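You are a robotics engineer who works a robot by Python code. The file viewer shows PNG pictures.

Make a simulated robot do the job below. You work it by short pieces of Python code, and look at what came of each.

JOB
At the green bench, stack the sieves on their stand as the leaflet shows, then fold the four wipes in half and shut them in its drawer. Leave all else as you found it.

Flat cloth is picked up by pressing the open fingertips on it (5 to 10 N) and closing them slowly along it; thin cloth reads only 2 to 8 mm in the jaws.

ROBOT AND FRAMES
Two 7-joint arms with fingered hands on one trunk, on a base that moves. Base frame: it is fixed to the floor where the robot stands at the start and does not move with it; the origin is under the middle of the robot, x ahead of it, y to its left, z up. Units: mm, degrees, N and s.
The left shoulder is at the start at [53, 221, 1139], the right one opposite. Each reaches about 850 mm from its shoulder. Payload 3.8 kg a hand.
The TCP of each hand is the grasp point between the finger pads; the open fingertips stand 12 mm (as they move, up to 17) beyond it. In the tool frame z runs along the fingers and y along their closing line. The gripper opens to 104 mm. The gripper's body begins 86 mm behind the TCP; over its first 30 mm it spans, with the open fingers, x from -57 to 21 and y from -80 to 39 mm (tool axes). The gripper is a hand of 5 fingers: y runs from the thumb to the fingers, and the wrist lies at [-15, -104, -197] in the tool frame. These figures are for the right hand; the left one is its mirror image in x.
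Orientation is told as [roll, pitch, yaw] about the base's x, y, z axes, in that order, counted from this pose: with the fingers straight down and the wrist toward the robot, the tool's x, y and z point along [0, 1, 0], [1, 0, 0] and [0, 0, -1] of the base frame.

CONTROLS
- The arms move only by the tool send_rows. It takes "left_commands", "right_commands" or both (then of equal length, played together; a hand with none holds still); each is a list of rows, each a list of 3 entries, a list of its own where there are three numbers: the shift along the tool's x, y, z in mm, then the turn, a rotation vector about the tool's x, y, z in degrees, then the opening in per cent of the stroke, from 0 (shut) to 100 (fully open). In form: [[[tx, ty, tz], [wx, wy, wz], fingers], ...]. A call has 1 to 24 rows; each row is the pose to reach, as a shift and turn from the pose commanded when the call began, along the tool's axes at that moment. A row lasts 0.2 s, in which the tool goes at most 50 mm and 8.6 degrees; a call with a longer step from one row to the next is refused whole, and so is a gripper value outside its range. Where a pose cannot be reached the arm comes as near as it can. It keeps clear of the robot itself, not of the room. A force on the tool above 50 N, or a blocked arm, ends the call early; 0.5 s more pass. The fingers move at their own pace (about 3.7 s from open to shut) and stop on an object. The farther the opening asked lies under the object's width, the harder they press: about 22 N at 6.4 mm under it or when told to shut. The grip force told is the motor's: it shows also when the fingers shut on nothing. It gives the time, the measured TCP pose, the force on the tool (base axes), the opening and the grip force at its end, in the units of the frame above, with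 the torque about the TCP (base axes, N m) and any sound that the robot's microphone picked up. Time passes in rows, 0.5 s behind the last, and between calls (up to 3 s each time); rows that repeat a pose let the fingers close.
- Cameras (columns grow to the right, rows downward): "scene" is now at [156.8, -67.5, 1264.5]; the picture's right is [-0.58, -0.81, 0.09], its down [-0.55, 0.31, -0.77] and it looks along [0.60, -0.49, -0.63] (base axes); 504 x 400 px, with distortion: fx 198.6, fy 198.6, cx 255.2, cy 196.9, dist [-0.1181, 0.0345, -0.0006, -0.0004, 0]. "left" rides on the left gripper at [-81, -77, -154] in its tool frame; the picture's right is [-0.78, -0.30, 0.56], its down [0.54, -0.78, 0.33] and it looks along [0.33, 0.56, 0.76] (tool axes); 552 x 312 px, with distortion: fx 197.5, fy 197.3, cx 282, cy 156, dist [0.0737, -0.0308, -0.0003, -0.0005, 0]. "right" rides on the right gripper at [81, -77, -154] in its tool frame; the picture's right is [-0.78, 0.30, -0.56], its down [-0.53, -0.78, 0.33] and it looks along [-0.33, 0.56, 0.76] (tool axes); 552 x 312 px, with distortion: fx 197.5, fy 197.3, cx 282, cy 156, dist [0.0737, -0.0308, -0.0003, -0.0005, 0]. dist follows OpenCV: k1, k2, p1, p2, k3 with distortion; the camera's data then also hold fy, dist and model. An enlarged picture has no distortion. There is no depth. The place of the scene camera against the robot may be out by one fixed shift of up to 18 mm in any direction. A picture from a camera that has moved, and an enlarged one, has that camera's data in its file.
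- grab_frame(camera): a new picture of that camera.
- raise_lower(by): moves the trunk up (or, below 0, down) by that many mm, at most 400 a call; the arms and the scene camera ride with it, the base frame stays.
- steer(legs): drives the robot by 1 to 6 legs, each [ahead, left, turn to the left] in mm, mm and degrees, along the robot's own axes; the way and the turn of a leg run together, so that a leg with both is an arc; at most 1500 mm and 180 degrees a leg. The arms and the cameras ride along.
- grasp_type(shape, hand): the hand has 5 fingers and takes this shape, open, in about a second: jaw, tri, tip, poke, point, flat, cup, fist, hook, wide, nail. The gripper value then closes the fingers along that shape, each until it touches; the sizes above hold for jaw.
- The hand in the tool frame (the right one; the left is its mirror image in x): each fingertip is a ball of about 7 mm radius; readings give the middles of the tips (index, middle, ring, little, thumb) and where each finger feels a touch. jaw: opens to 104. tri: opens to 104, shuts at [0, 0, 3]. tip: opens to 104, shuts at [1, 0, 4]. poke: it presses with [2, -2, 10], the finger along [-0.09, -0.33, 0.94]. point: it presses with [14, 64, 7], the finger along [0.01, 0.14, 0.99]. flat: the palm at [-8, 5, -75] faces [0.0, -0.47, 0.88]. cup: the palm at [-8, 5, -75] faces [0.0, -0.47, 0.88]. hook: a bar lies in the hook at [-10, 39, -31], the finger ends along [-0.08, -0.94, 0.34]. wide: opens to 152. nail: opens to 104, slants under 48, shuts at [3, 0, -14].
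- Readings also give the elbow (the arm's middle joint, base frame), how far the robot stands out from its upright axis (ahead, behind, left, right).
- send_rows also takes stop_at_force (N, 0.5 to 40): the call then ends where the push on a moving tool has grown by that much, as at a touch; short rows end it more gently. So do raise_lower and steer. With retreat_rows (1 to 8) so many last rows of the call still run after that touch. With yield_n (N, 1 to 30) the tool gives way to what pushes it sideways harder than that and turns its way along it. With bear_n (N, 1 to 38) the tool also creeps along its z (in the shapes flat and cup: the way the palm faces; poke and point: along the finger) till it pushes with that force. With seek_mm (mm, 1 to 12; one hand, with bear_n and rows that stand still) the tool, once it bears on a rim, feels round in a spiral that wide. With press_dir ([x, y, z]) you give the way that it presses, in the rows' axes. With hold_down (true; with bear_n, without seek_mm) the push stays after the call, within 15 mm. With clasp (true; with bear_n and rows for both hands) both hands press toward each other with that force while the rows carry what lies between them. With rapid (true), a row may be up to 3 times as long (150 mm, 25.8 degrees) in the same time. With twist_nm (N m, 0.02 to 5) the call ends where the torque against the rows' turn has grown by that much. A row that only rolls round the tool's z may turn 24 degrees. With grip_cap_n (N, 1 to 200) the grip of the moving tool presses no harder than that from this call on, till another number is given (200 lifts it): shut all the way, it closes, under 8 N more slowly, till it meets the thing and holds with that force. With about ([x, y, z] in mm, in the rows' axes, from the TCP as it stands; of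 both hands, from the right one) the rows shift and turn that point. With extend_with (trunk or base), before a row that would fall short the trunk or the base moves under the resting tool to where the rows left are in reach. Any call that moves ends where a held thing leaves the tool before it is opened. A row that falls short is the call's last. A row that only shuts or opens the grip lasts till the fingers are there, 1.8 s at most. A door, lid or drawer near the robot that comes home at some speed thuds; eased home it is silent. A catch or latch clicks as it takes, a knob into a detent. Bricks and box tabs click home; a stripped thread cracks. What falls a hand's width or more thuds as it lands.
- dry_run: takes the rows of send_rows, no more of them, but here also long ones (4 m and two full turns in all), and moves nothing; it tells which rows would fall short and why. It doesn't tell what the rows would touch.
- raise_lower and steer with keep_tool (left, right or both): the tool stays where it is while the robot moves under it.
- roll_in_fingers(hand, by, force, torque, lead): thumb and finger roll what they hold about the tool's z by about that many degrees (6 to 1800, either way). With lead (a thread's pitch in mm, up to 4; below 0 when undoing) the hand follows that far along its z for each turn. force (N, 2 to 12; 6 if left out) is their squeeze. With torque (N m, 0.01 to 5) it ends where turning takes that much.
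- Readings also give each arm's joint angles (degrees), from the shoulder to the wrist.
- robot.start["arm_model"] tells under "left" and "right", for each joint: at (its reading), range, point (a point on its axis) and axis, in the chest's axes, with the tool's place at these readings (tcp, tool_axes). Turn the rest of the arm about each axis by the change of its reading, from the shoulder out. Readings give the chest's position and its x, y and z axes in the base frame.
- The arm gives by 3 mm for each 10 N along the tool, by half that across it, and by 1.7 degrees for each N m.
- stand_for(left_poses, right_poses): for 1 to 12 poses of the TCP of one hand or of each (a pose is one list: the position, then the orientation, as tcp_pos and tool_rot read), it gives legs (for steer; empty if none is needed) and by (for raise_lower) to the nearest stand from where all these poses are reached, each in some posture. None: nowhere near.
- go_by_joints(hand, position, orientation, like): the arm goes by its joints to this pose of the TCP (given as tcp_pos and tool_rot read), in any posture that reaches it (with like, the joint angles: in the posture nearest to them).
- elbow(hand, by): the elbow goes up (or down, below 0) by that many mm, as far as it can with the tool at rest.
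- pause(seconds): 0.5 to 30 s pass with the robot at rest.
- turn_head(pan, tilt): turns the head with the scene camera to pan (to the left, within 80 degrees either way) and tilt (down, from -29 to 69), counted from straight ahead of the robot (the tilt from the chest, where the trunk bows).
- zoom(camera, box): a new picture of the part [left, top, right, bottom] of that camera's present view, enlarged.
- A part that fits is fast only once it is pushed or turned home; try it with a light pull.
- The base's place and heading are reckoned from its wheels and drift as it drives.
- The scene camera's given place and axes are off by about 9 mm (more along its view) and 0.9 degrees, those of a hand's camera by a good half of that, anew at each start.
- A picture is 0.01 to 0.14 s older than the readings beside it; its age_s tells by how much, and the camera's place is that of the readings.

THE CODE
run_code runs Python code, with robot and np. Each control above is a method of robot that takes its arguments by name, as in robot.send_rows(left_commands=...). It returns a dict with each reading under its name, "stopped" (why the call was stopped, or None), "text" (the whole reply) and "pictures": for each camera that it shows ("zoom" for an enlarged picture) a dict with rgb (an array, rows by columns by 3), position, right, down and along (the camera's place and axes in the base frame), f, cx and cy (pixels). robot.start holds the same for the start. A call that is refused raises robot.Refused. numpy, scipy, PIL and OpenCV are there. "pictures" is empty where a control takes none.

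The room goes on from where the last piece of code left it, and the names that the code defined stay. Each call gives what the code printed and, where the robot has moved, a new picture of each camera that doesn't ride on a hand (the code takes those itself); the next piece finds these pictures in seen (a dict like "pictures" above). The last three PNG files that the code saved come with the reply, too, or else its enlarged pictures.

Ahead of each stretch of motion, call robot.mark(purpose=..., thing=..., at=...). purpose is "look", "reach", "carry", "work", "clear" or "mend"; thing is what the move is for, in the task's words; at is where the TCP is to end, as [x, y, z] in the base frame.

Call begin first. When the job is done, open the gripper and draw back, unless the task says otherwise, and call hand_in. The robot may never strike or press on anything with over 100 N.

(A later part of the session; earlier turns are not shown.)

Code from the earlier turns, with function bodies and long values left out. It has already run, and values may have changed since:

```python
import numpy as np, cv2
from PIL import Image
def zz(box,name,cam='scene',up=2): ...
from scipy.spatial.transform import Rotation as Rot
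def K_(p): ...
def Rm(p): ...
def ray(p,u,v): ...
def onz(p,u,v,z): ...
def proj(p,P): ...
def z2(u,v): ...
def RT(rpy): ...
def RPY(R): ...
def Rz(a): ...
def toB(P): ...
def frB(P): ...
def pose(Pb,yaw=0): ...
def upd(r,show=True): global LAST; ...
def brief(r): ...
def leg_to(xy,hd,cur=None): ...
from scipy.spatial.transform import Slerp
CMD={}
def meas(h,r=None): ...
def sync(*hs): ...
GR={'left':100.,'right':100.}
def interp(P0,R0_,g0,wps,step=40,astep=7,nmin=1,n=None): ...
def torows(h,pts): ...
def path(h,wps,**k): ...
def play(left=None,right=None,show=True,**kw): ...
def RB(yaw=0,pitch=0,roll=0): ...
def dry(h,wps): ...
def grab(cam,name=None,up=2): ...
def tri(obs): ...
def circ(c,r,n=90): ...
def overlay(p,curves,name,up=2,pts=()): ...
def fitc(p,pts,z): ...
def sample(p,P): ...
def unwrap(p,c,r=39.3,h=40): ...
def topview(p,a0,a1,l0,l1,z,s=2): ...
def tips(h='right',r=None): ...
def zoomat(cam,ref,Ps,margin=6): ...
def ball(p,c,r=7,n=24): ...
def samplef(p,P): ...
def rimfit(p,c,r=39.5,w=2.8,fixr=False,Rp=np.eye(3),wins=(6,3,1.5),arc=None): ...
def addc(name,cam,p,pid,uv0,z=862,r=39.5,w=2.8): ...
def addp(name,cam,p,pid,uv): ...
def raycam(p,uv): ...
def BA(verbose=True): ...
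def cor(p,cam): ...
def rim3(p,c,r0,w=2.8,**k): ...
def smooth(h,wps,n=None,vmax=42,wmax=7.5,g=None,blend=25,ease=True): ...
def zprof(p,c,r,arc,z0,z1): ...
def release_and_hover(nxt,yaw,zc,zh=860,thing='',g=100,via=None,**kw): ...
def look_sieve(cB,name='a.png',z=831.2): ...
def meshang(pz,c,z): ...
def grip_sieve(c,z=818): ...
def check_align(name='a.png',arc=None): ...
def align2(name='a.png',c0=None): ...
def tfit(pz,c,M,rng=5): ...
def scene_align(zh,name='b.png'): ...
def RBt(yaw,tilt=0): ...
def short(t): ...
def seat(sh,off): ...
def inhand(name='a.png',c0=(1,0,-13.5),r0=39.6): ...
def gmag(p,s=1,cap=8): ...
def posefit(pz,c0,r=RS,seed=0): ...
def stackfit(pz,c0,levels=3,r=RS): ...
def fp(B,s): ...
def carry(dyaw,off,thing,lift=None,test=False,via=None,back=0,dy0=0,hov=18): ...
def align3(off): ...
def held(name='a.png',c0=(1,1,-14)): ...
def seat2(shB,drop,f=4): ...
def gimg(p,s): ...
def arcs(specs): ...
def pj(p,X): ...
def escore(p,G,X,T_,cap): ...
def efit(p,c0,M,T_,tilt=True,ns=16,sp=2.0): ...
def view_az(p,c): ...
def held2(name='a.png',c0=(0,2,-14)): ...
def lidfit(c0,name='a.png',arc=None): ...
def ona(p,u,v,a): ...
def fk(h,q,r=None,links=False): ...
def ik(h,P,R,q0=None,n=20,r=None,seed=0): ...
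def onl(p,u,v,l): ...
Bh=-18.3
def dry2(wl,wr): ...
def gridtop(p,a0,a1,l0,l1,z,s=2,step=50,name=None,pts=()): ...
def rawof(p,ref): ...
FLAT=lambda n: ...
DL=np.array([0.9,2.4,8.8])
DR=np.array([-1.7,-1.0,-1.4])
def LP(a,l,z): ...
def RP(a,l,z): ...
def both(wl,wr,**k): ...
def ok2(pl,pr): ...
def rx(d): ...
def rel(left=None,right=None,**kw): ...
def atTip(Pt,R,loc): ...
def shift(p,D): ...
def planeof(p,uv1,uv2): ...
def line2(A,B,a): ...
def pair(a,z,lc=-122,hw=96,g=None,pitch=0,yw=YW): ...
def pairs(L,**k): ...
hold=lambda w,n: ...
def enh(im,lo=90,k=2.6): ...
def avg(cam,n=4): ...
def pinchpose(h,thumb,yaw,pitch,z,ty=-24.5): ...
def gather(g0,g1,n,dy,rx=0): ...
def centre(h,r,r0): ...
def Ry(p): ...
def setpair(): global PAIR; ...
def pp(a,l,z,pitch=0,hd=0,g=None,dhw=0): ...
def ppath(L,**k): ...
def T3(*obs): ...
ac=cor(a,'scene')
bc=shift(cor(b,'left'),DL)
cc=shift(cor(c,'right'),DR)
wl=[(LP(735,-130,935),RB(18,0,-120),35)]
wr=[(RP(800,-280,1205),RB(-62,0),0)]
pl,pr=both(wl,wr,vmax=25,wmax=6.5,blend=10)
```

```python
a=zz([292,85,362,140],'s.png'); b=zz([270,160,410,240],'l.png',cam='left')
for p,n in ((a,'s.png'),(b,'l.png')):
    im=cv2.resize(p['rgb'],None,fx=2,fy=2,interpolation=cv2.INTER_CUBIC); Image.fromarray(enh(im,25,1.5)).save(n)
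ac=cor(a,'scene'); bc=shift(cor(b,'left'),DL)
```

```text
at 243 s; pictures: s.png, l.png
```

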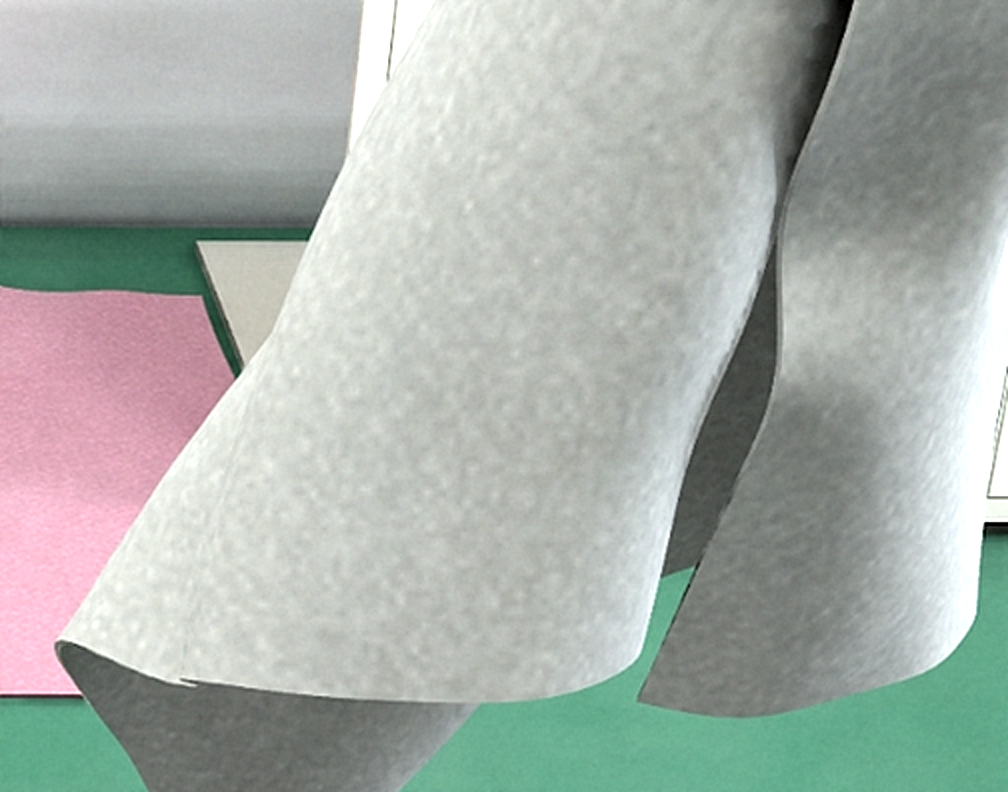

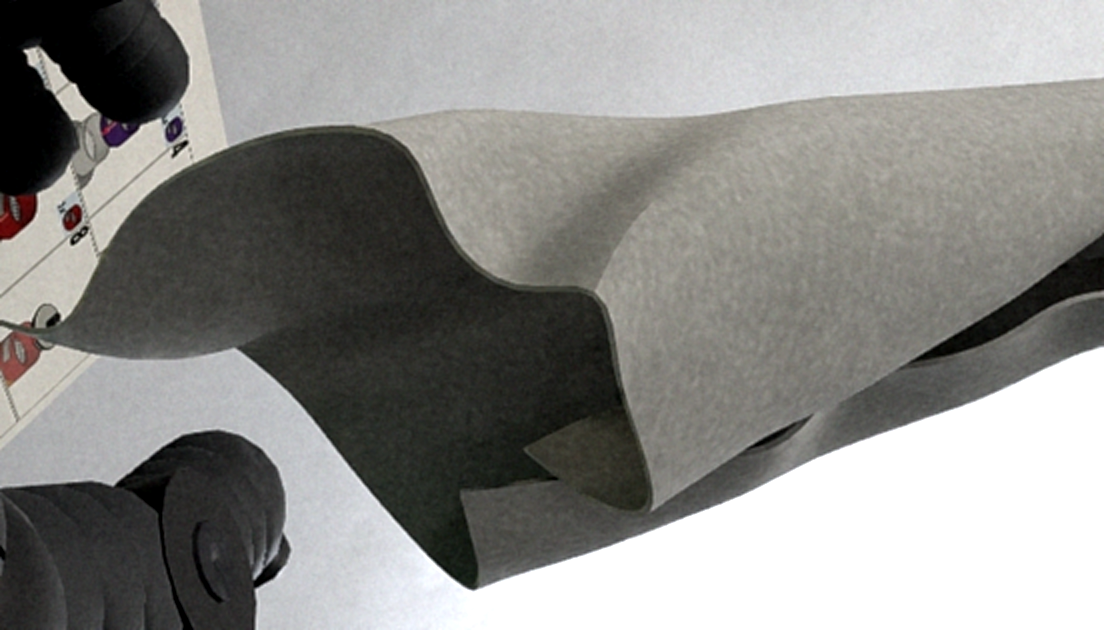

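```python
print('BR',T3((ac,(638,702)),(bc,(461,490))))
print('P1',T3((ac,(190,682)),(bc,(598,295))))
def matchcurve(pA,ptsA,pB,ptsB):
    from scipy.interpolate import interp1d
    B=np.array(ptsB,float); s=np.r_[0,np.cumsum(np.linalg.norm(np.diff(B,axis=0),axis=1))]; Bi=interp1d(s,B,axis=0)(np.linspace(0,s[-1],300))
    out=[]
    for u in ptsA:
        res=[tri([(pA,z2(*u)),(pB,z2(*v))]) for v in Bi]; k=int(np.argmin([sum(e) for X,e in res])); out.append(toB(res[k][0])); print(u,Bi[k].round(),toB(res[k][0]).round(),res[k][1])
    return out
print('near arm'); matchcurve(ac,[(250,688),(350,697),(450,702),(540,697),(600,682),(635,660)],bc,[(598,295),(612,350),(625,400),(640,450),(651,495),(645,511),(625,508),(590,492),(560,478),(527,450)])
print('BR arm'); matchcurve(ac,[(700,714),(760,717),(850,700),(930,672),(970,625)],bc,[(461,490),(468,530),(477,575),(473,588),(440,563),(400,520),(350,465),(300,400)])
o=toB(bc['position']); w=toB(ray(bc,*z2(527,450))*1000)/1000; Pp=toB(meas('right')[0])-DR
for t in range(190,300,15): X=o+w*t; print(t,X.round(),round(np.linalg.norm(X-Pp)))
```

```text
BR (array([ 788., -284.,  993.]), [0.5, 0.5])
P1 (array([ 766., -207., 1011.]), [0.3, 0.3])
near arm
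(250, 688) [607. 331.] [ 764. -215. 1011.] [0.0, 0.0]
(350, 697) [624. 395.] [ 760. -228. 1012.] [0.0, 0.0]
(450, 702) [641. 453.] [ 757. -241. 1013.] [0.0, 0.0]
(540, 697) [651. 493.] [ 756. -253. 1015.] [0.0, 0.0]
(600, 682) [646. 508.] [ 758. -262. 1016.] [0.0, 0.0]
(635, 660) [646. 508.] [ 761. -267. 1017.] [0.0, 0.0]
BR arm
(700, 714) [376. 493.] [ 805. -304.  980.] [0.0, 0.0]
(760, 717) [471. 547.] [ 785. -302.  992.] [0.0, 0.0]
(850, 700) [476. 572.] [ 787. -316.  994.] [0.0, 0.0]
(930, 672) [475. 582.] [ 792. -330.  995.] [0.0, 0.0]
(970, 625) [475. 566.] [ 800. -337.  999.] [0.0, 0.0]
190 [ 711. -154.  971.] 280
205 [ 719. -166.  975.] 270
220 [ 726. -178.  979.] 259
235 [ 734. -191.  982.] 249
250 [ 742. -203.  986.] 240
265 [ 749. -216.  989.] 231
280 [ 757. -228.  993.] 223
295 [ 764. -241.  996.] 216
at 243 s; pictures: none, as the robot has not moved
```

```python
sync()
R1=RB(3,0,-138); R2=RB(0,0,-145); Pt=LP(760,-247,1029)
wl=[(Pt-R2[:,2]*55,R1,35),(Pt,R2,35)]
pl=smooth('left',wl,vmax=24,wmax=6,blend=15)
print([ (toB(p[0]+p[1]@np.array([15,-104,-197]))-DL).round().tolist() for p in pl])
t=short(dry('left',pl)); print(t)
if t=='ok':
    robot.mark(purpose='mend',thing='white wipe',at=Pt.tolist())
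    r=play(left=pl)
    a=zz([270,75,370,155],'s.png'); b=zz([240,130,400,240],'l.png',cam='left')
```

```text
[[593.0, -19.0, 823.0], [608.0, -38.0, 824.0], [623.0, -59.0, 825.0], [638.0, -82.0, 826.0], [650.0, -104.0, 831.0], [653.0, -124.0, 843.0], [655.0, -139.0, 854.0], [656.0, -146.0, 859.0]]
ok
t=244.4 stop=None
 left: B[ 760.1 -245.  1037.9] rpyB[-145.1   -0.2   -0.1] F[ 0.1  0.8 -0.4] T[0.15, -0.01, -0.06] op37.1 g0.0 q[26.1, 1.5, -49.7, 87.4, 31.0, 35.9, 107.9] elB[442.5 105.1 855. ]
  >> left joints allow a turn about the tool's z of: [30.0, -60.0]
at 245 s; pictures: scene, s.png, l.png
```

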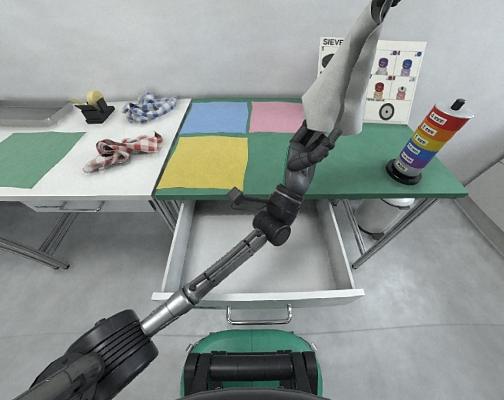

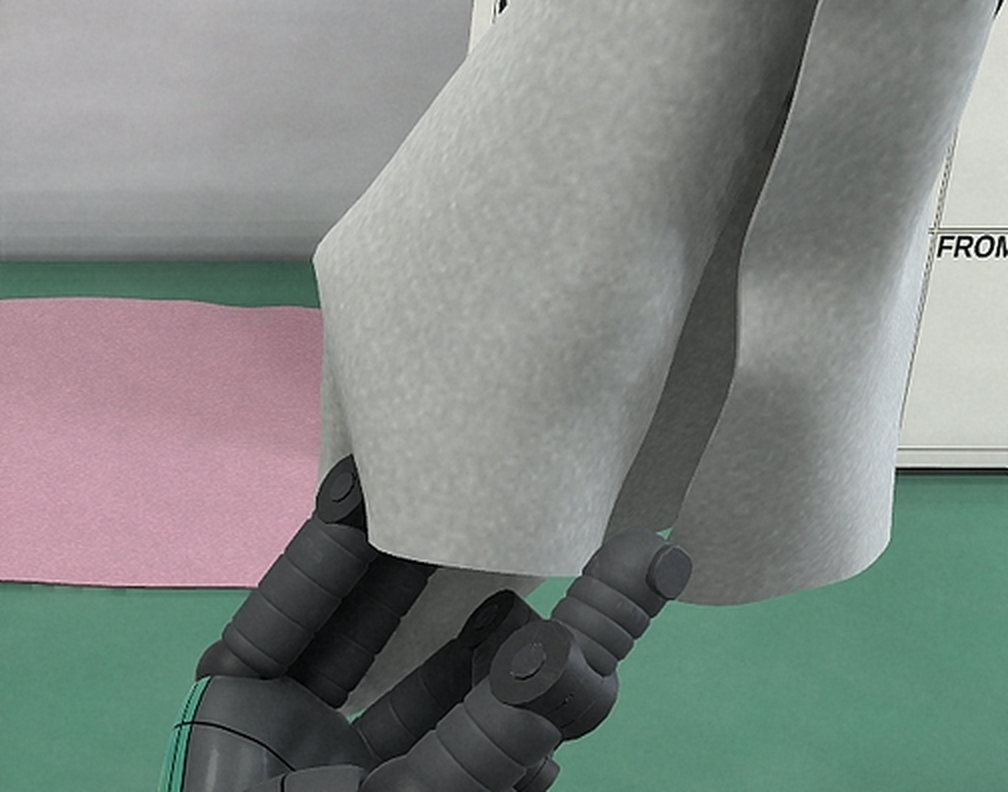

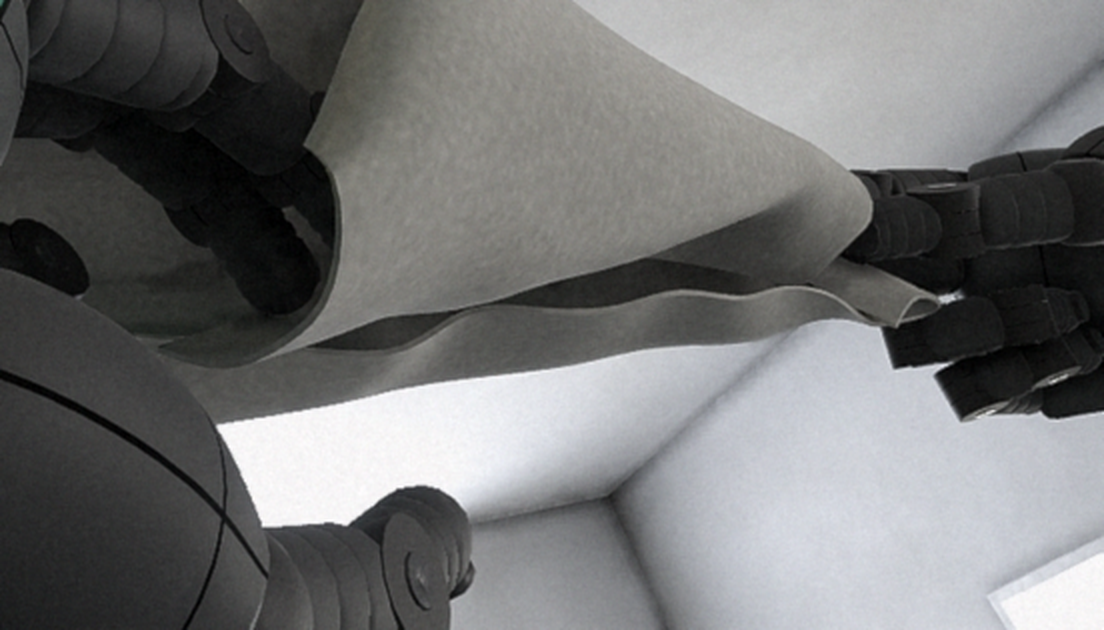

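```python
r=rel([[[0,3,3],[0,0,0],28],[[0,6,4],[0,0,0],20],[[0,8,4],[0,0,0],12],[[0,8,4],[0,0,0],0],[[0,8,4],[0,0,0],0]])
print(r['left_fingertips'])
a=zz([270,75,370,155],'s.png'); b=zz([240,130,400,240],'l.png',cam='left')
```

```text
t=248.9 stop=None
 left: B[ 767.6 -247.  1041.1] rpyB[-145.    -0.1    0. ] F[ 0.3  0.7 -0.2] T[0.16, -0.05, -0.06] op0.0 g21.9 touch None
[[-9.4, 2.2, 3.2], [8.8, -0.6, 3.5], [24.6, -6.5, -63.0], [35.4, -6.6, -68.3], [-0.9, -5.0, 2.8]]
at 249 s; pictures: scene, s.png, l.png
```

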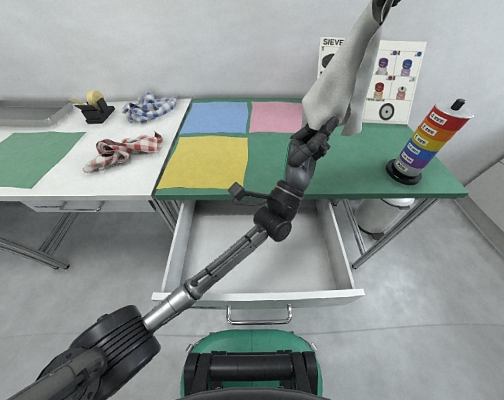

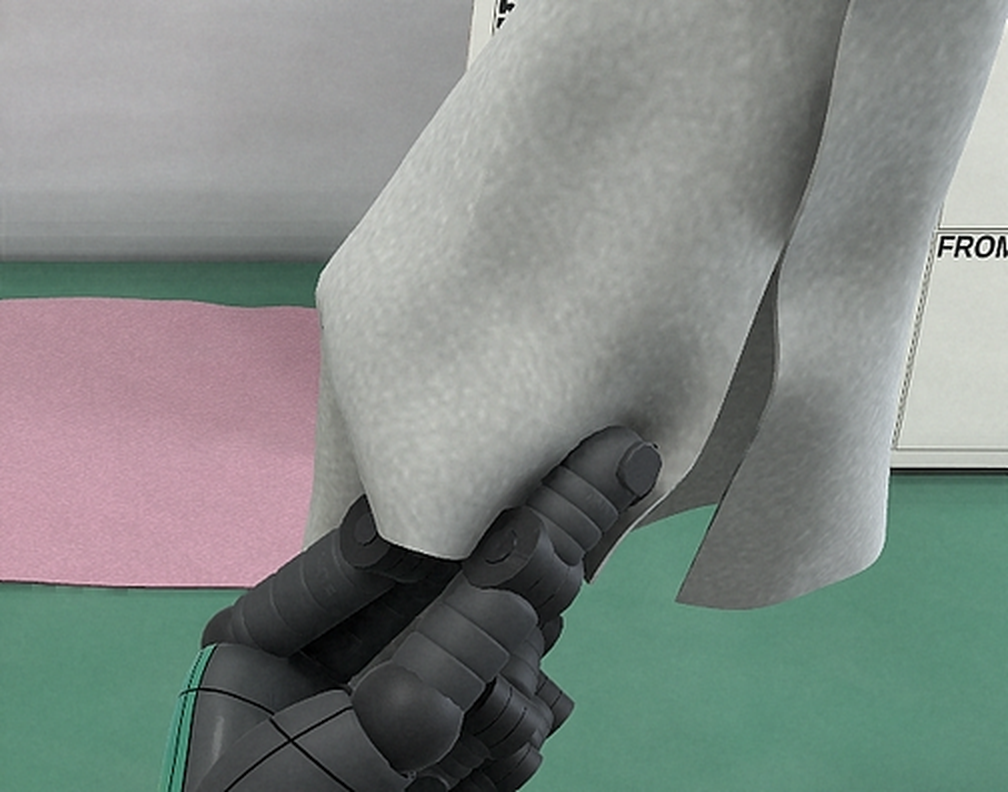

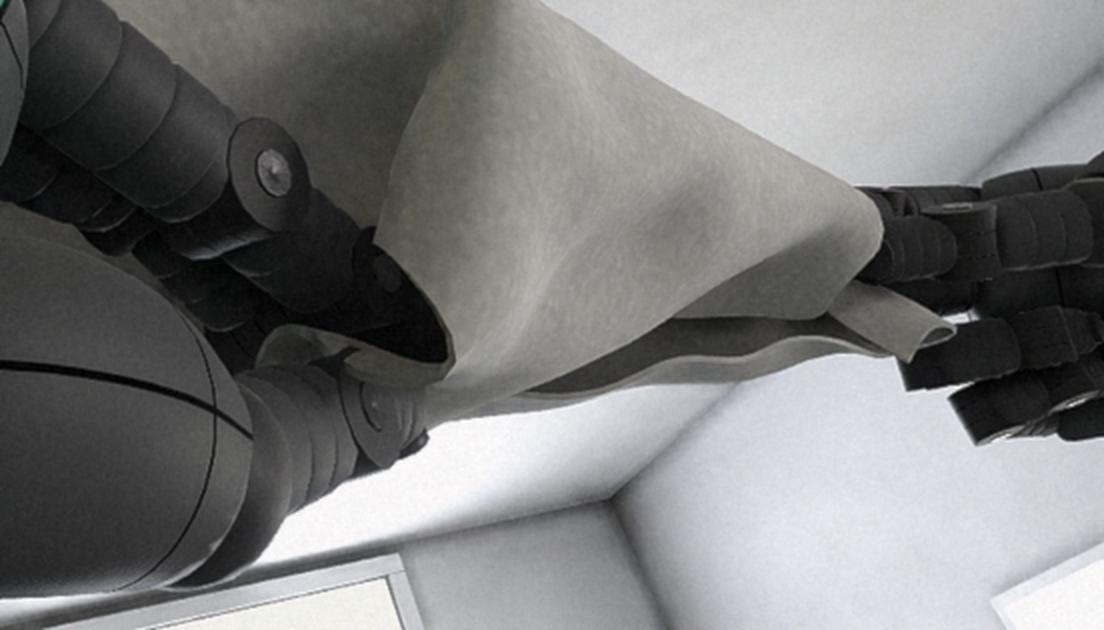

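```python
sync()
wl=[(LP(760,-175,1050),RB(0,0,-115),0),(LP(757,-140,1045),RB(0,0,-72),0)]
wr=[(RP(775,-300,1140),RB(-25,0),0),(RP(762,-322,1045),RB(14,0),0)]
pl,pr=both(wl,wr,vmax=22,wmax=6.5,blend=10)
print([round(float(np.linalg.norm((toB(a[0])-DL)-(toB(b[0])-DR)))) for a,b in zip(pl,pr)])
if ok2(pl,pr):
    robot.mark(purpose='mend',thing='white wipe',at=wr[-1][0].tolist())
    r=play(left=pl,right=pr)
    sd=zz([220,60,400,220],'s.png'); hl=grab('left','l.png'); hr=grab('right','r.png')
```

```text
[172, 164, 158, 156, 158, 158, 158, 159, 162, 167, 173, 179, 182]
t=252.5 stop=None
 left: B[ 759.3 -137.8 1053.9] rpyB[-72.1  -0.2   0. ] F[ 0.   0.6 -0.5] T[-0.03, 0.0, -0.03] op0.0 g21.9 q[54.3, 49.4, -48.2, 128.5, 47.2, -36.8, 101.3] elB[501.5 326.9 997.9]
 right: B[ 760.5 -323.  1042.9] rpyB[-0.   0.1 13.6] F[ 0.2 -0.3 -0.2] T[0.06, 0.02, 0.02] op1.0 g21.9 q[132.2, 72.4, -105.5, 123.1, 84.3, -68.5, 39.2] elB[ 432.5 -591.1 1185.8]
  >> left joints allow a turn about the tool's z of: [360.0, -150.0] | right joints allow a turn about the tool's z of: [150.0, -190.0]
at 253 s; pictures: scene, s.png, l.png, r.png
```

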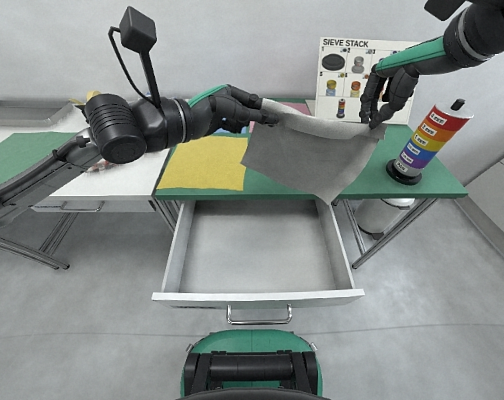

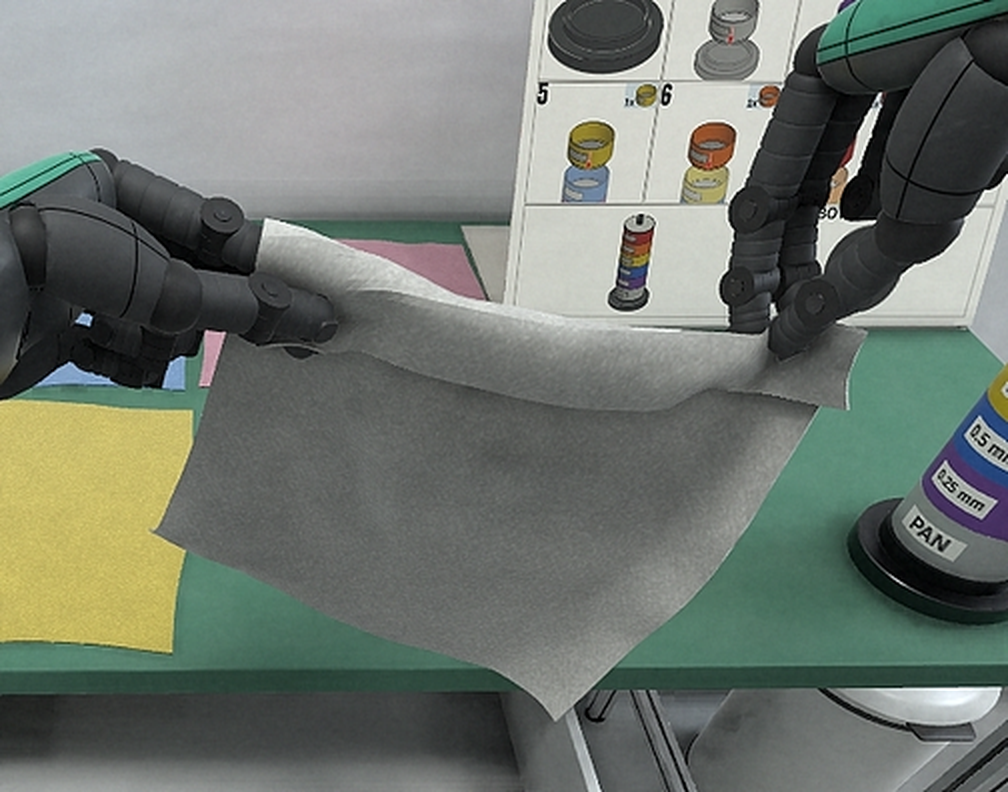

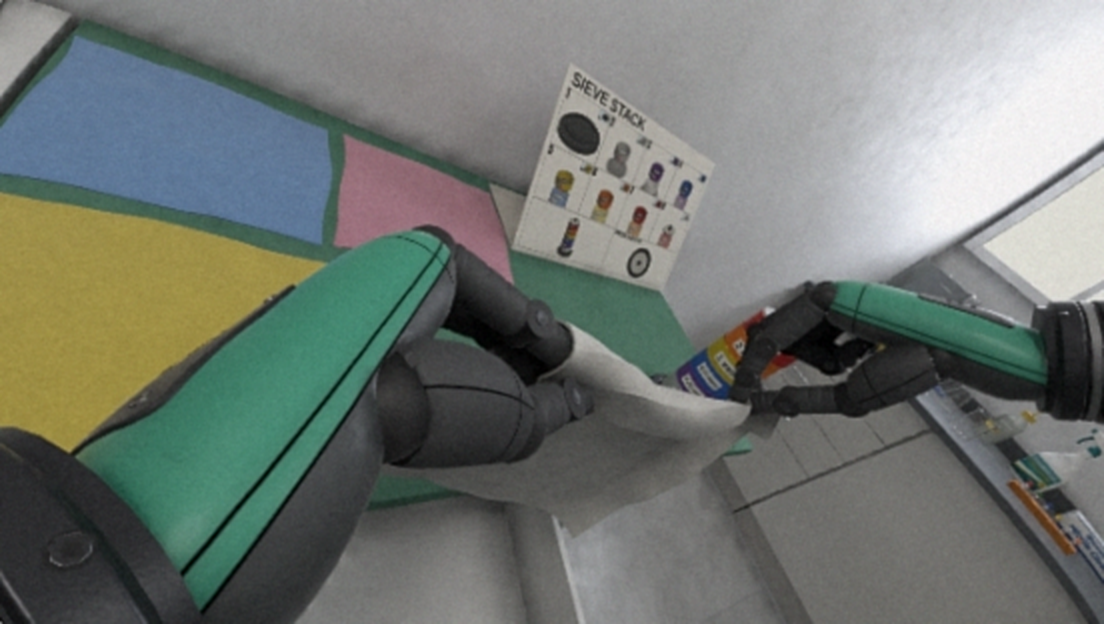

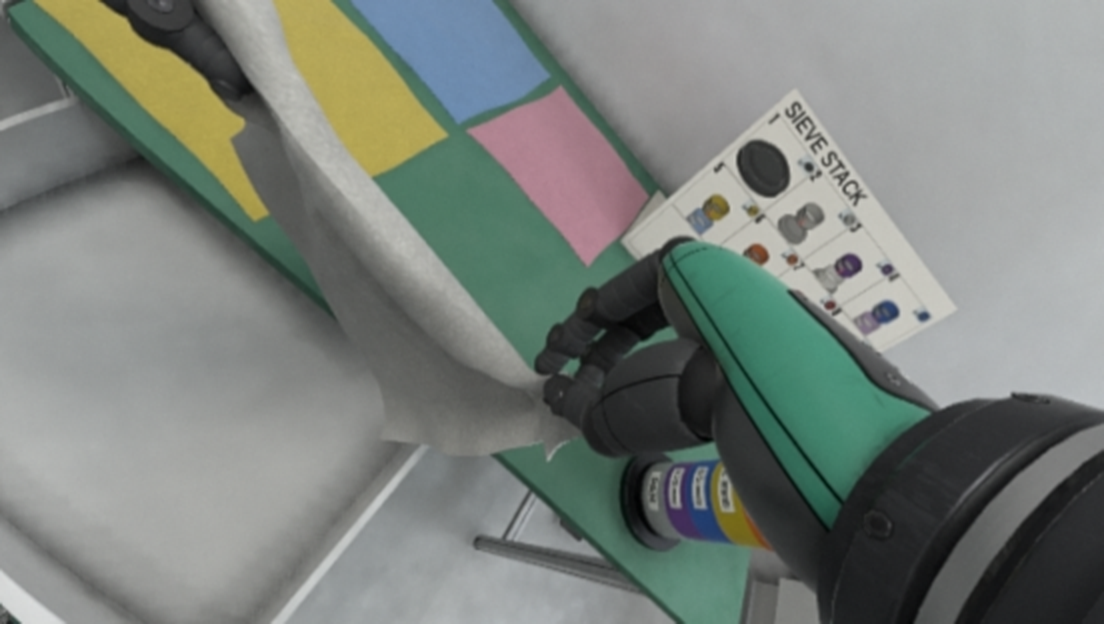

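```python
sdc=cor(sd,'scene'); hlc=shift(cor(hl,'left'),DL); hrc=shift(cor(hr,'right'),DR)
print('BL',T3((sdc,(153,530)),(hrc,(232,138))))
print('BR',T3((sdc,(556,720)),(hrc,(385,438)),(hlc,(570,537))))
print('arch L',T3((sdc,(263,220)),(hlc,(568,324))))
print('TR',T3((sdc,(850,409)),(hrc,(549,459))))
for pL,pR in [((935,-148,840),(990,-322,815))]:
    print(dry2([(LP(*pL),RB(15,0,-62),0)],[(RP(*pR),RB(25,-5),0)]))
```

```text
BL (array([809., -75., 897.]), [2.9, 2.9])
BR (array([ 736., -297.,  822.]), [1.5, 3.8, 3.3])
arch L (array([ 772., -127., 1071.]), [0.5, 0.5])
TR (array([ 742., -350., 1015.]), [1.8, 1.8])
every row is in reach
at 253 s; pictures: scene
```

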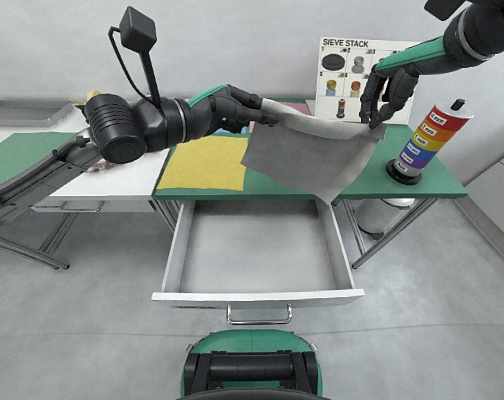

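```python
sync()
wl=[(LP(722,-120,975),RB(0,0,-68),0),(LP(735,-112,915),RB(0,0,-62),0)]
wr=[(RP(728,-296,1005),RB(14,0),0),(RP(742,-285,970),RB(14,0),0)]
for th in (0,30,58,80):
    s,c=np.sin(np.radians(th)),np.cos(np.radians(th))
    wl.append((LP(788+122*s,-112,max(793+122*c,836)),RB(15*s,0,-62),0)); wr.append((RP(795+177*s,-285,793+177*c),RB(14+12*s,-4*s),0))
pl,pr=both(wl,wr,vmax=24,wmax=6.5,blend=14)
print([round(float(np.linalg.norm((toB(a[0])-DL)-(toB(b[0])-DR)))) for a,b in zip(pl,pr)])
```

```text
[179, 174, 169, 167, 169, 178, 189, 194, 193, 193, 193, 190, 189, 189, 187, 185, 184, 184]
at 253 s; pictures: none, as the robot has not moved
```

```python
wl=[(LP(722,-122,975),RB(0,0,-68),0),(LP(735,-114,915),RB(0,0,-62),0)]
wr=[(RP(728,-298,1005),RB(14,0),0),(RP(742,-284,970),RB(14,0),0)]
for th in (0,30,58,80):
    s,c=np.sin(np.radians(th)),np.cos(np.radians(th))
    wl.append((LP(788+122*s,-114,max(793+122*c,836)),RB(15*s,0,-62),0)); wr.append((RP(795+177*s,-283,793+177*c),RB(14+12*s,-4*s),0))
# keep both hands in step: same waypoint timing
def sync2(wl,wr,vmax=24,wmax=6.5,k=1):
    out=[]
    W={'left':[(CMD['left'][0],CMD['left'][1],GR['left'])]+list(wl),'right':[(CMD['right'][0],CMD['right'][1],GR['right'])]+list(wr)}
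    c=[]
    for i in range(len(wl)):
        c.append(max(max(np.linalg.norm(W[h][i+1][0]-W[h][i][0])/vmax,np.degrees(Rot.from_matrix(W[h][i][1].T@W[h][i+1][1]).magnitude())/wmax,1e-3) for h in W))
    T=np.r_[0,np.cumsum(c)]; n=int(np.ceil(T[-1]+1.2)); w=np.ones(n); w[0]=0.55; w[-1]=0.35; w[-2]=0.8
    ts=np.cumsum(w)/w.sum()*T[-1]
    for h in W:
        Ps=np.array([x[0] for x in W[h]]); sl=Slerp(T,Rot.from_matrix([x[1] for x in W[h]]))
        def at(t):
            if t<0: return 2*Ps[0]-at(-t)
            if t>T[-1]: return 2*Ps[-1]-at(2*T[-1]-t)
            return np.array([np.interp(t,T,Ps[:,j]) for j in range(3)])
        rows=[]
        for t in ts:
            t=min(t,T[-1]); P=np.mean([at(t+d) for d in np.linspace(-0.6*k,0.6*k,9)],0); i=min(len(wl),max(1,int(np.searchsorted(T,t-1e-9))))
            g=W[h][i][2]; rows.append((P,sl(t).as_matrix(),GR[h] if g is None else g))
        out.append(rows)
    return out
pl,pr=sync2(wl,wr)
print([round(float(np.linalg.norm((toB(a[0])-DL)-(toB(b[0])-DR)))) for a,b in zip(pl,pr)])
if ok2(pl,pr):
    robot.mark(purpose='mend',thing='white wipe',at=wr[-1][0].tolist())
    r=play(left=pl,right=pr)
    sd=zz([215,115,375,225],'s.png'); hl=grab('left','l.png'); hr=grab('right','r.png')
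```

```text
[181, 180, 179, 179, 178, 178, 179, 178, 178, 178, 178, 178, 179, 179, 179, 179, 179, 179, 180, 180]
t=257.9 stop=None
 left: B[ 907.9 -112.1  844.6] rpyB[-61.8   0.2  14.5] F[-0.3  0.9 -0.6] T[-0.06, -0.05, -0.1] op0.0 g22.6 q[47.0, 31.9, -54.3, 91.0, 26.6, -25.9, 95.4] elB[513.  254.1 934.8]
 right: B[ 967.4 -282.3  823.2] rpyB[ 0.2 -4.  26. ] F[ 0.1 -0.2 -0.1] T[0.02, 0.03, 0.01] op1.0 g22.2 q[97.2, 37.2, -107.8, 68.1, 91.5, -30.9, 6.5] elB[ 582.2 -477.5 1113. ]
  >> left joints allow a turn about the tool's z of: [100.0, -140.0] | right joints allow a turn about the tool's z of: [0.0, 0.0]
at 258 s; pictures: scene, s.png, l.png, r.png
```

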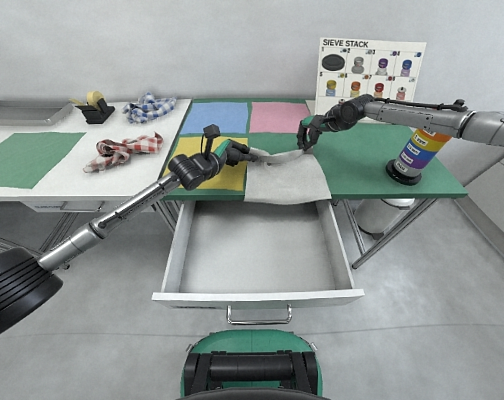

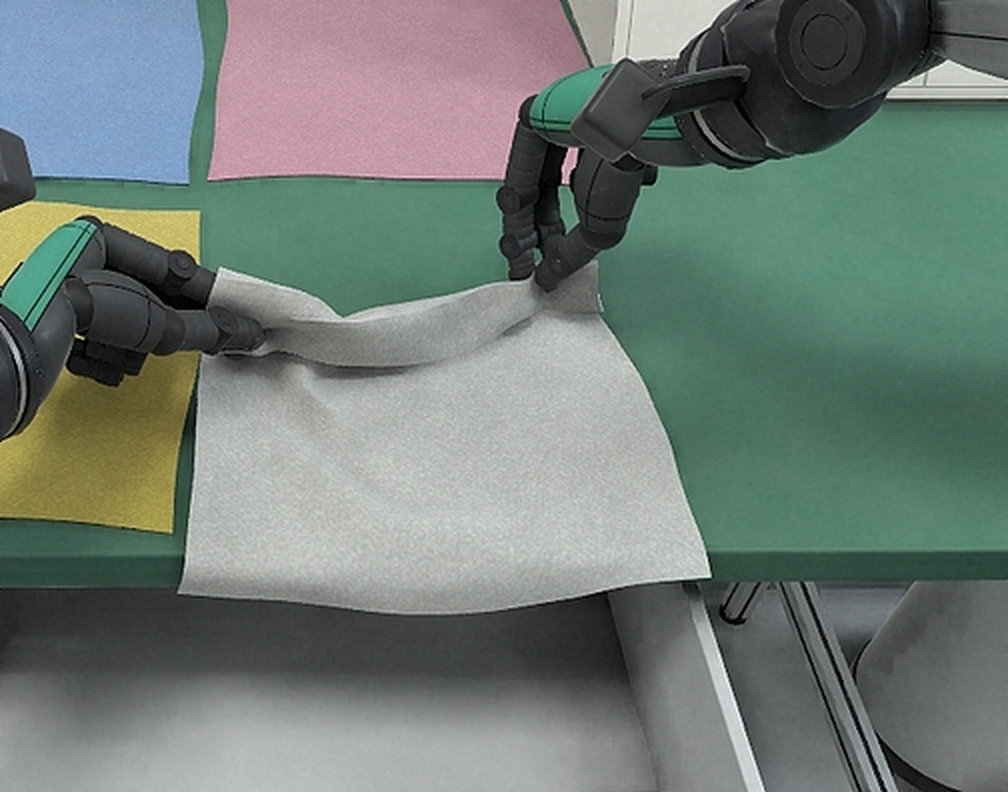

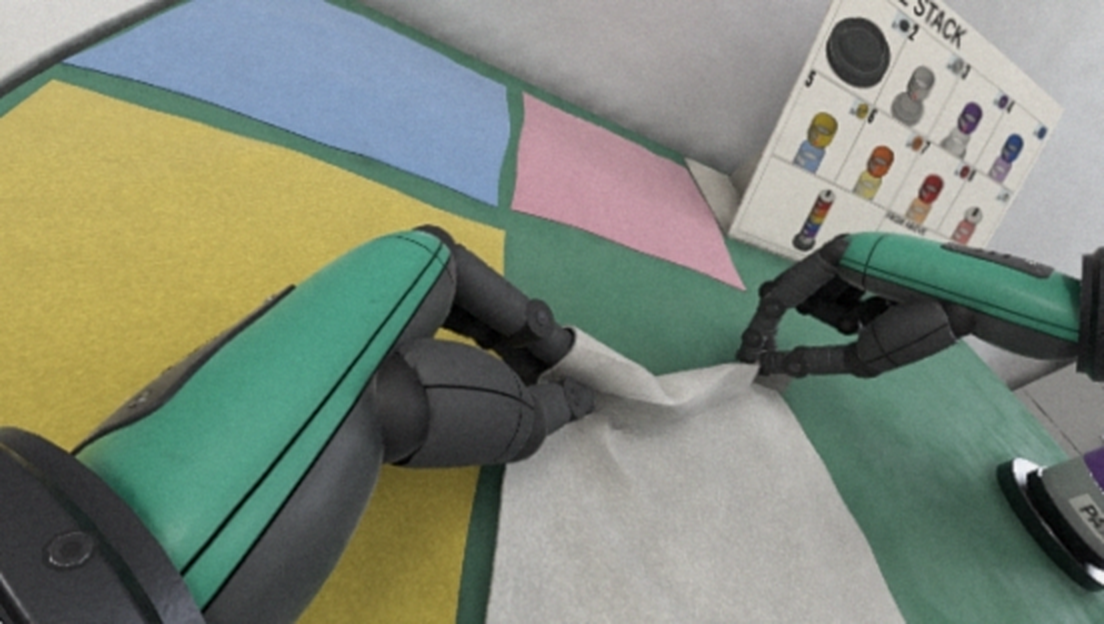

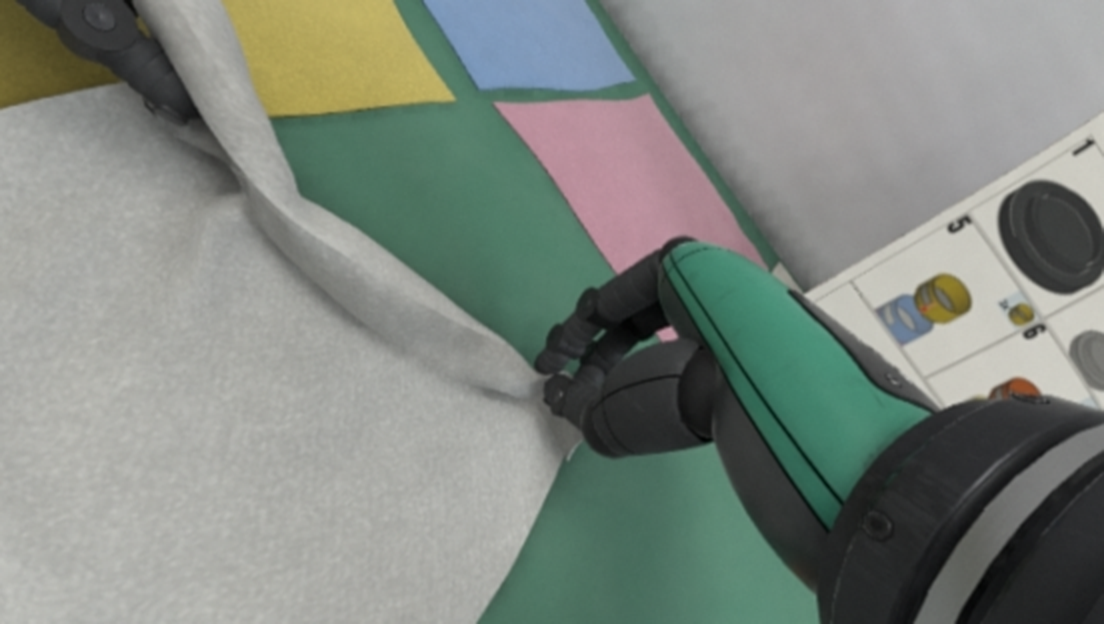

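```python
sdc=cor(sd,'scene')
for uv in [(178,593),(235,596),(420,613),(640,586),(711,577)]: print(uv,[toB(onz(sdc,*z2(*uv),z)).round().tolist() for z in (793,785)])
print('edge',[toB(onz(sdc,*z2(*uv),792)).round().tolist() for uv in [(100,553),(800,550)]], ona(sdc,*z2(800,580),797).round())
def RE(h,pitch=-45,yw=10,hd=0): return Rz(Bh)@Rz(hd)@Ry(pitch)@RT([0,0,-yw if h=='left' else yw])
def HP(h): return LP if h=='left' else RP
def ty(g): return -(7.8+0.52*g)
def fy(g): return 7.3+0.52*g
def atthumb(h,a,l,z,g,R): return (HP(h)(a,l,z)-R@np.array([0,ty(g),3.0]),R,g)
def atfinger(h,a,l,z,g,R): return (HP(h)(a,l,z)-R@np.array([0,fy(g),4.0]),R,g)
sync()
PL,RL=CMD['left']; PR,RR=CMD['right']
wl=[(PL-RL[:,2]*50,RL,30),(LP(815,-95,880),RB(0,-15,-30),48),(LP(765,-110,815),RE('left',-40),48),(LP(768,-112,789),RE('left'),48)]
wr=[(PR+frB([-5,-5,40]),RR,30),(RP(850,-300,880),RB(18,-20),48),(RP(765,-306,815),RE('right',-40),48),(RP(768,-306,789),RE('right'),48)]
g0=dict(GR); GR['left']=GR['right']=25
pl,pr=sync2(wl,wr,vmax=36,wmax=7.5)
pl=[(PL,RL,25)]+pl; pr=[(PR,RR,25)]+pr
print(len(pl),ok2(pl,pr)); GR.update(g0)
print(min(np.linalg.norm(a[0]+a[1]@np.array([-81,-77,-154])-b[0]-b[1]@np.array([81,-77,-154])) for a,b in zip(pl,pr)))
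print([(toB(p[0]+p[1]@np.array([15,-104,-197]))-DL).round().tolist() for p in pl[-3:]])
```

```text
(178, 593) [[775.0, -87.0, 793.0], [781.0, -87.0, 785.0]]
(235, 596) [[773.0, -112.0, 793.0], [779.0, -113.0, 785.0]]
(420, 613) [[762.0, -194.0, 793.0], [768.0, -196.0, 785.0]]
(640, 586) [[777.0, -296.0, 793.0], [783.0, -299.0, 785.0]]
(711, 577) [[782.0, -330.0, 793.0], [788.0, -334.0, 785.0]]
edge [[799.0, -51.0, 792.0], [798.0, -376.0, 792.0]] [ 797. -384.  771.]
15 True
65.45489192213395
[[569.0, -71.0, 911.0], [560.0, -78.0, 878.0], [558.0, -79.0, 858.0]]
at 258 s; pictures: scene
```

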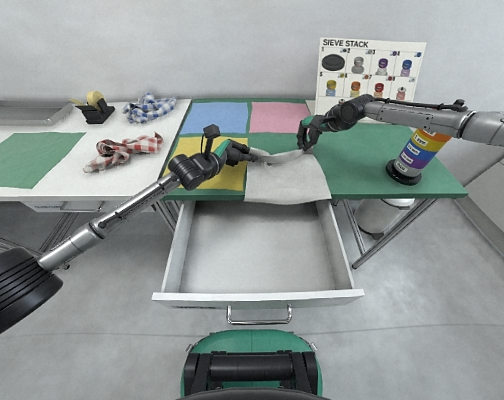

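```python
robot.mark(purpose='mend',thing='white wipe',at=wr[-1][0].tolist())
r=play(left=pl,right=pr)
sd=zz([215,135,365,235],'s.png'); hl=grab('left','l.png'); hr=grab('right','r.png')
print(r['left_fingertips'],r['right_fingertips'])
```

```text
t=262.1 stop=None
 left: B[ 769.3 -109.4  797.5] rpyB[  9.7 -44.2 -13.8] F[-0.2  1.  -0.3] T[-0.04, -0.03, -0.16] op48.6 g0.1 q[45.6, 30.7, -86.3, 112.2, -44.2, -76.3, 85.9] elB[499.8 243.5 916. ]
 right: B[ 766.  -307.6  787.2] rpyB[-10.2 -44.   14.3] F[ 0.2 -0.5 -0.4] T[0.03, -0.01, 0.09] op47.2 g0.1 q[65.4, 68.2, -108.7, 122.5, -50.5, -62.5, 114.2] elB[ 438.2 -583.  1045.9]
  >> left joints allow a turn about the tool's z of: [120.0, -110.0] | right joints allow a turn about the tool's z of: [190.0, -80.0]
[[-8.8, 31.9, 4.0], [9.1, 32.1, 3.4], [25.7, -7.8, -54.8], [36.9, -7.1, -62.5], [-0.2, -33.2, 3.2]] [[9.0, 31.7, 4.5], [-8.8, 31.4, 3.7], [-24.8, -6.6, -54.0], [-36.9, -7.8, -62.2], [0.1, -33.5, 2.6]]
at 262 s; pictures: scene, s.png, l.png, r.png
```

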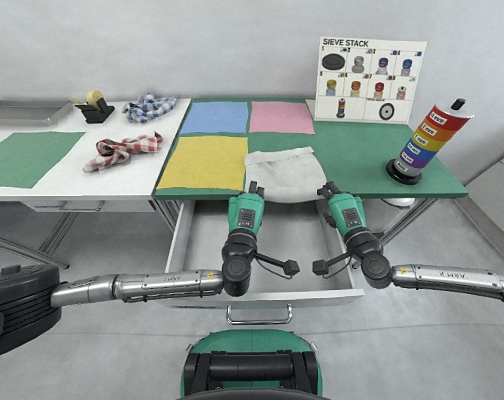

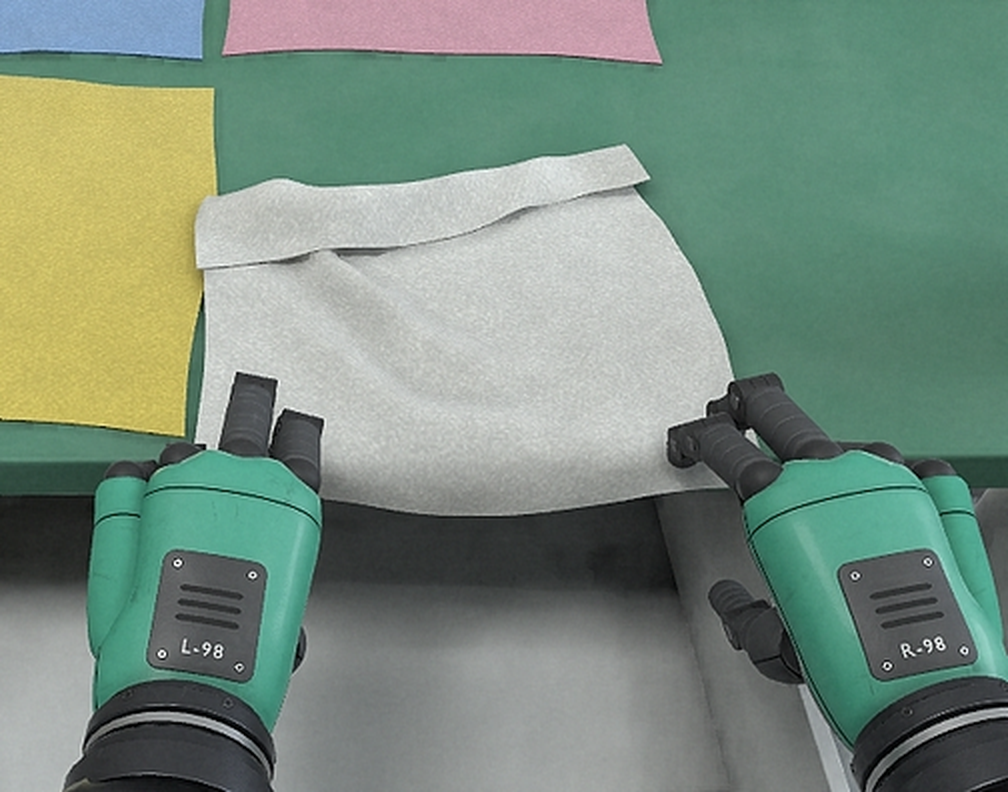

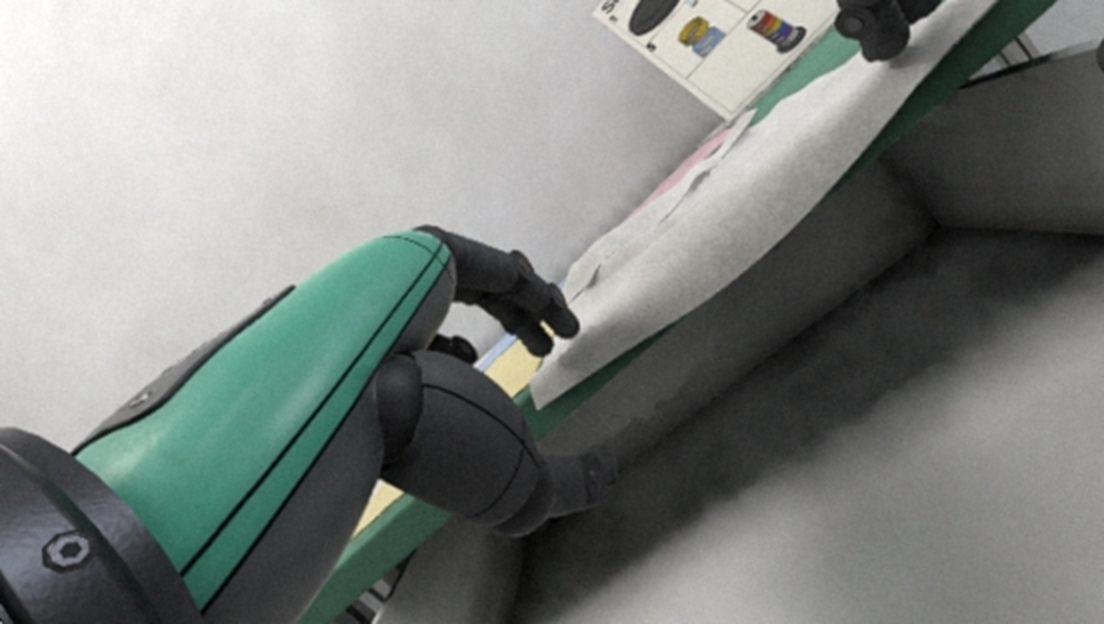

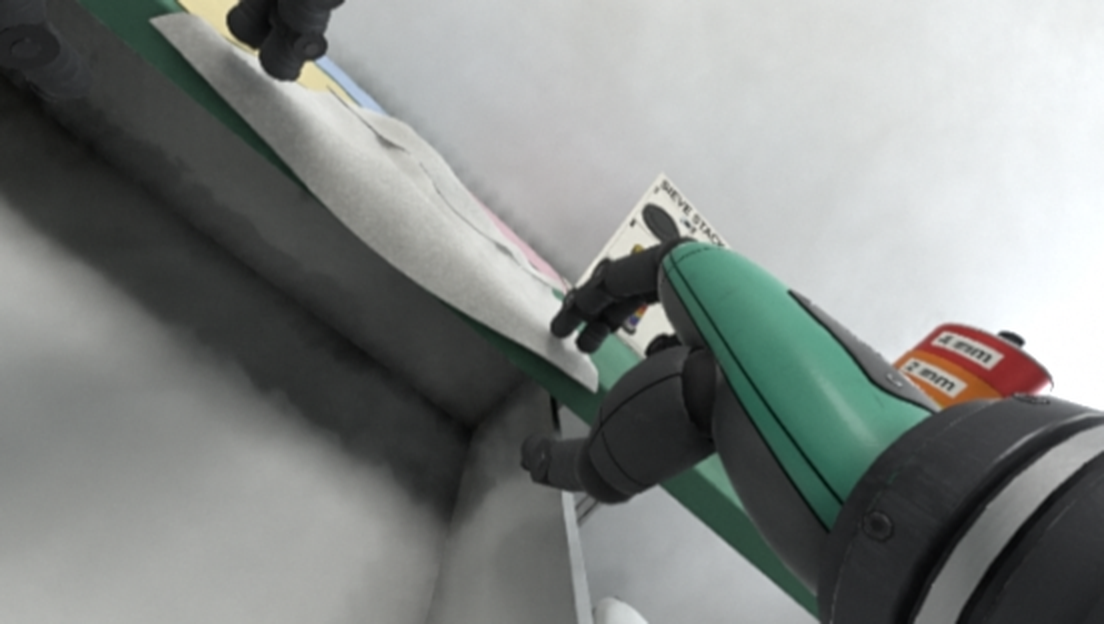

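```python
sdc=cor(sd,'scene'); hlc=shift(cor(hl,'left'),DL); hrc=shift(cor(hr,'right'),DR)
print('L corner',T3((hlc,(537,408)),(hrc,(150,19))))
print('R corner',T3((hrc,(596,392)),(hlc,(985,3))) , ona(hrc,*z2(596,392),783).round(), onl(hrc,*z2(596,392),-331).round())
_=matchcurve(hlc,[(570,390),(610,365),(680,318),(780,235),(850,167),(910,98),(940,60)],hrc,[(150,19),(200,80),(250,133),(305,190),(370,250),(420,285),(470,316),(540,357),(596,392)])
print('tipsL',[(toB(t)-DL).round().tolist() for t in tips('left')]); print('tipsR',[(toB(t)-DR).round().tolist() for t in tips('right')])
# bench bottom edge check in each hand picture
overlay(hlc,[np.array([frB([798,l,z]) for l in range(-400,100,6)]) for z in (792,770)],'l.png')
overlay(hrc,[np.array([frB([798,l,z]) for l in range(-400,100,6)]) for z in (792,770)],'r.png')
```

```text
L corner (array([789., -85., 786.]), [0.6, 0.6])
R corner (array([ 813., -342.,  786.]), [1.9, 1.9]) [ 783. -328.  794.] [ 789. -331.  793.]
(570, 390) [175.  49.] [ 767. -113.  788.] [0.0, 0.0]
(610, 365) [209.  90.] [ 751. -138.  789.] [0.0, 0.0]
(680, 318) [278. 162.] [ 742. -170.  789.] [0.0, 0.0]
(780, 235) [184.  60.] [ 662. -190.  815.] [0.0, 0.0]
(850, 167) [453. 306.] [ 756. -243.  786.] [0.0, 0.0]
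(910, 98) [504. 336.] [ 757. -267.  790.] [0.0, 0.0]
(940, 60) [531. 352.] [ 761. -282.  792.] [0.0, 0.0]
tipsL [[792.0, -126.0, 807.0], [794.0, -108.0, 810.0], [727.0, -85.0, 825.0], [724.0, -74.0, 832.0], [747.0, -106.0, 763.0]]
tipsR [[792.0, -292.0, 806.0], [793.0, -310.0, 809.0], [728.0, -332.0, 825.0], [723.0, -344.0, 832.0], [746.0, -312.0, 763.0]]
at 262 s; pictures: l.png, r.png
```

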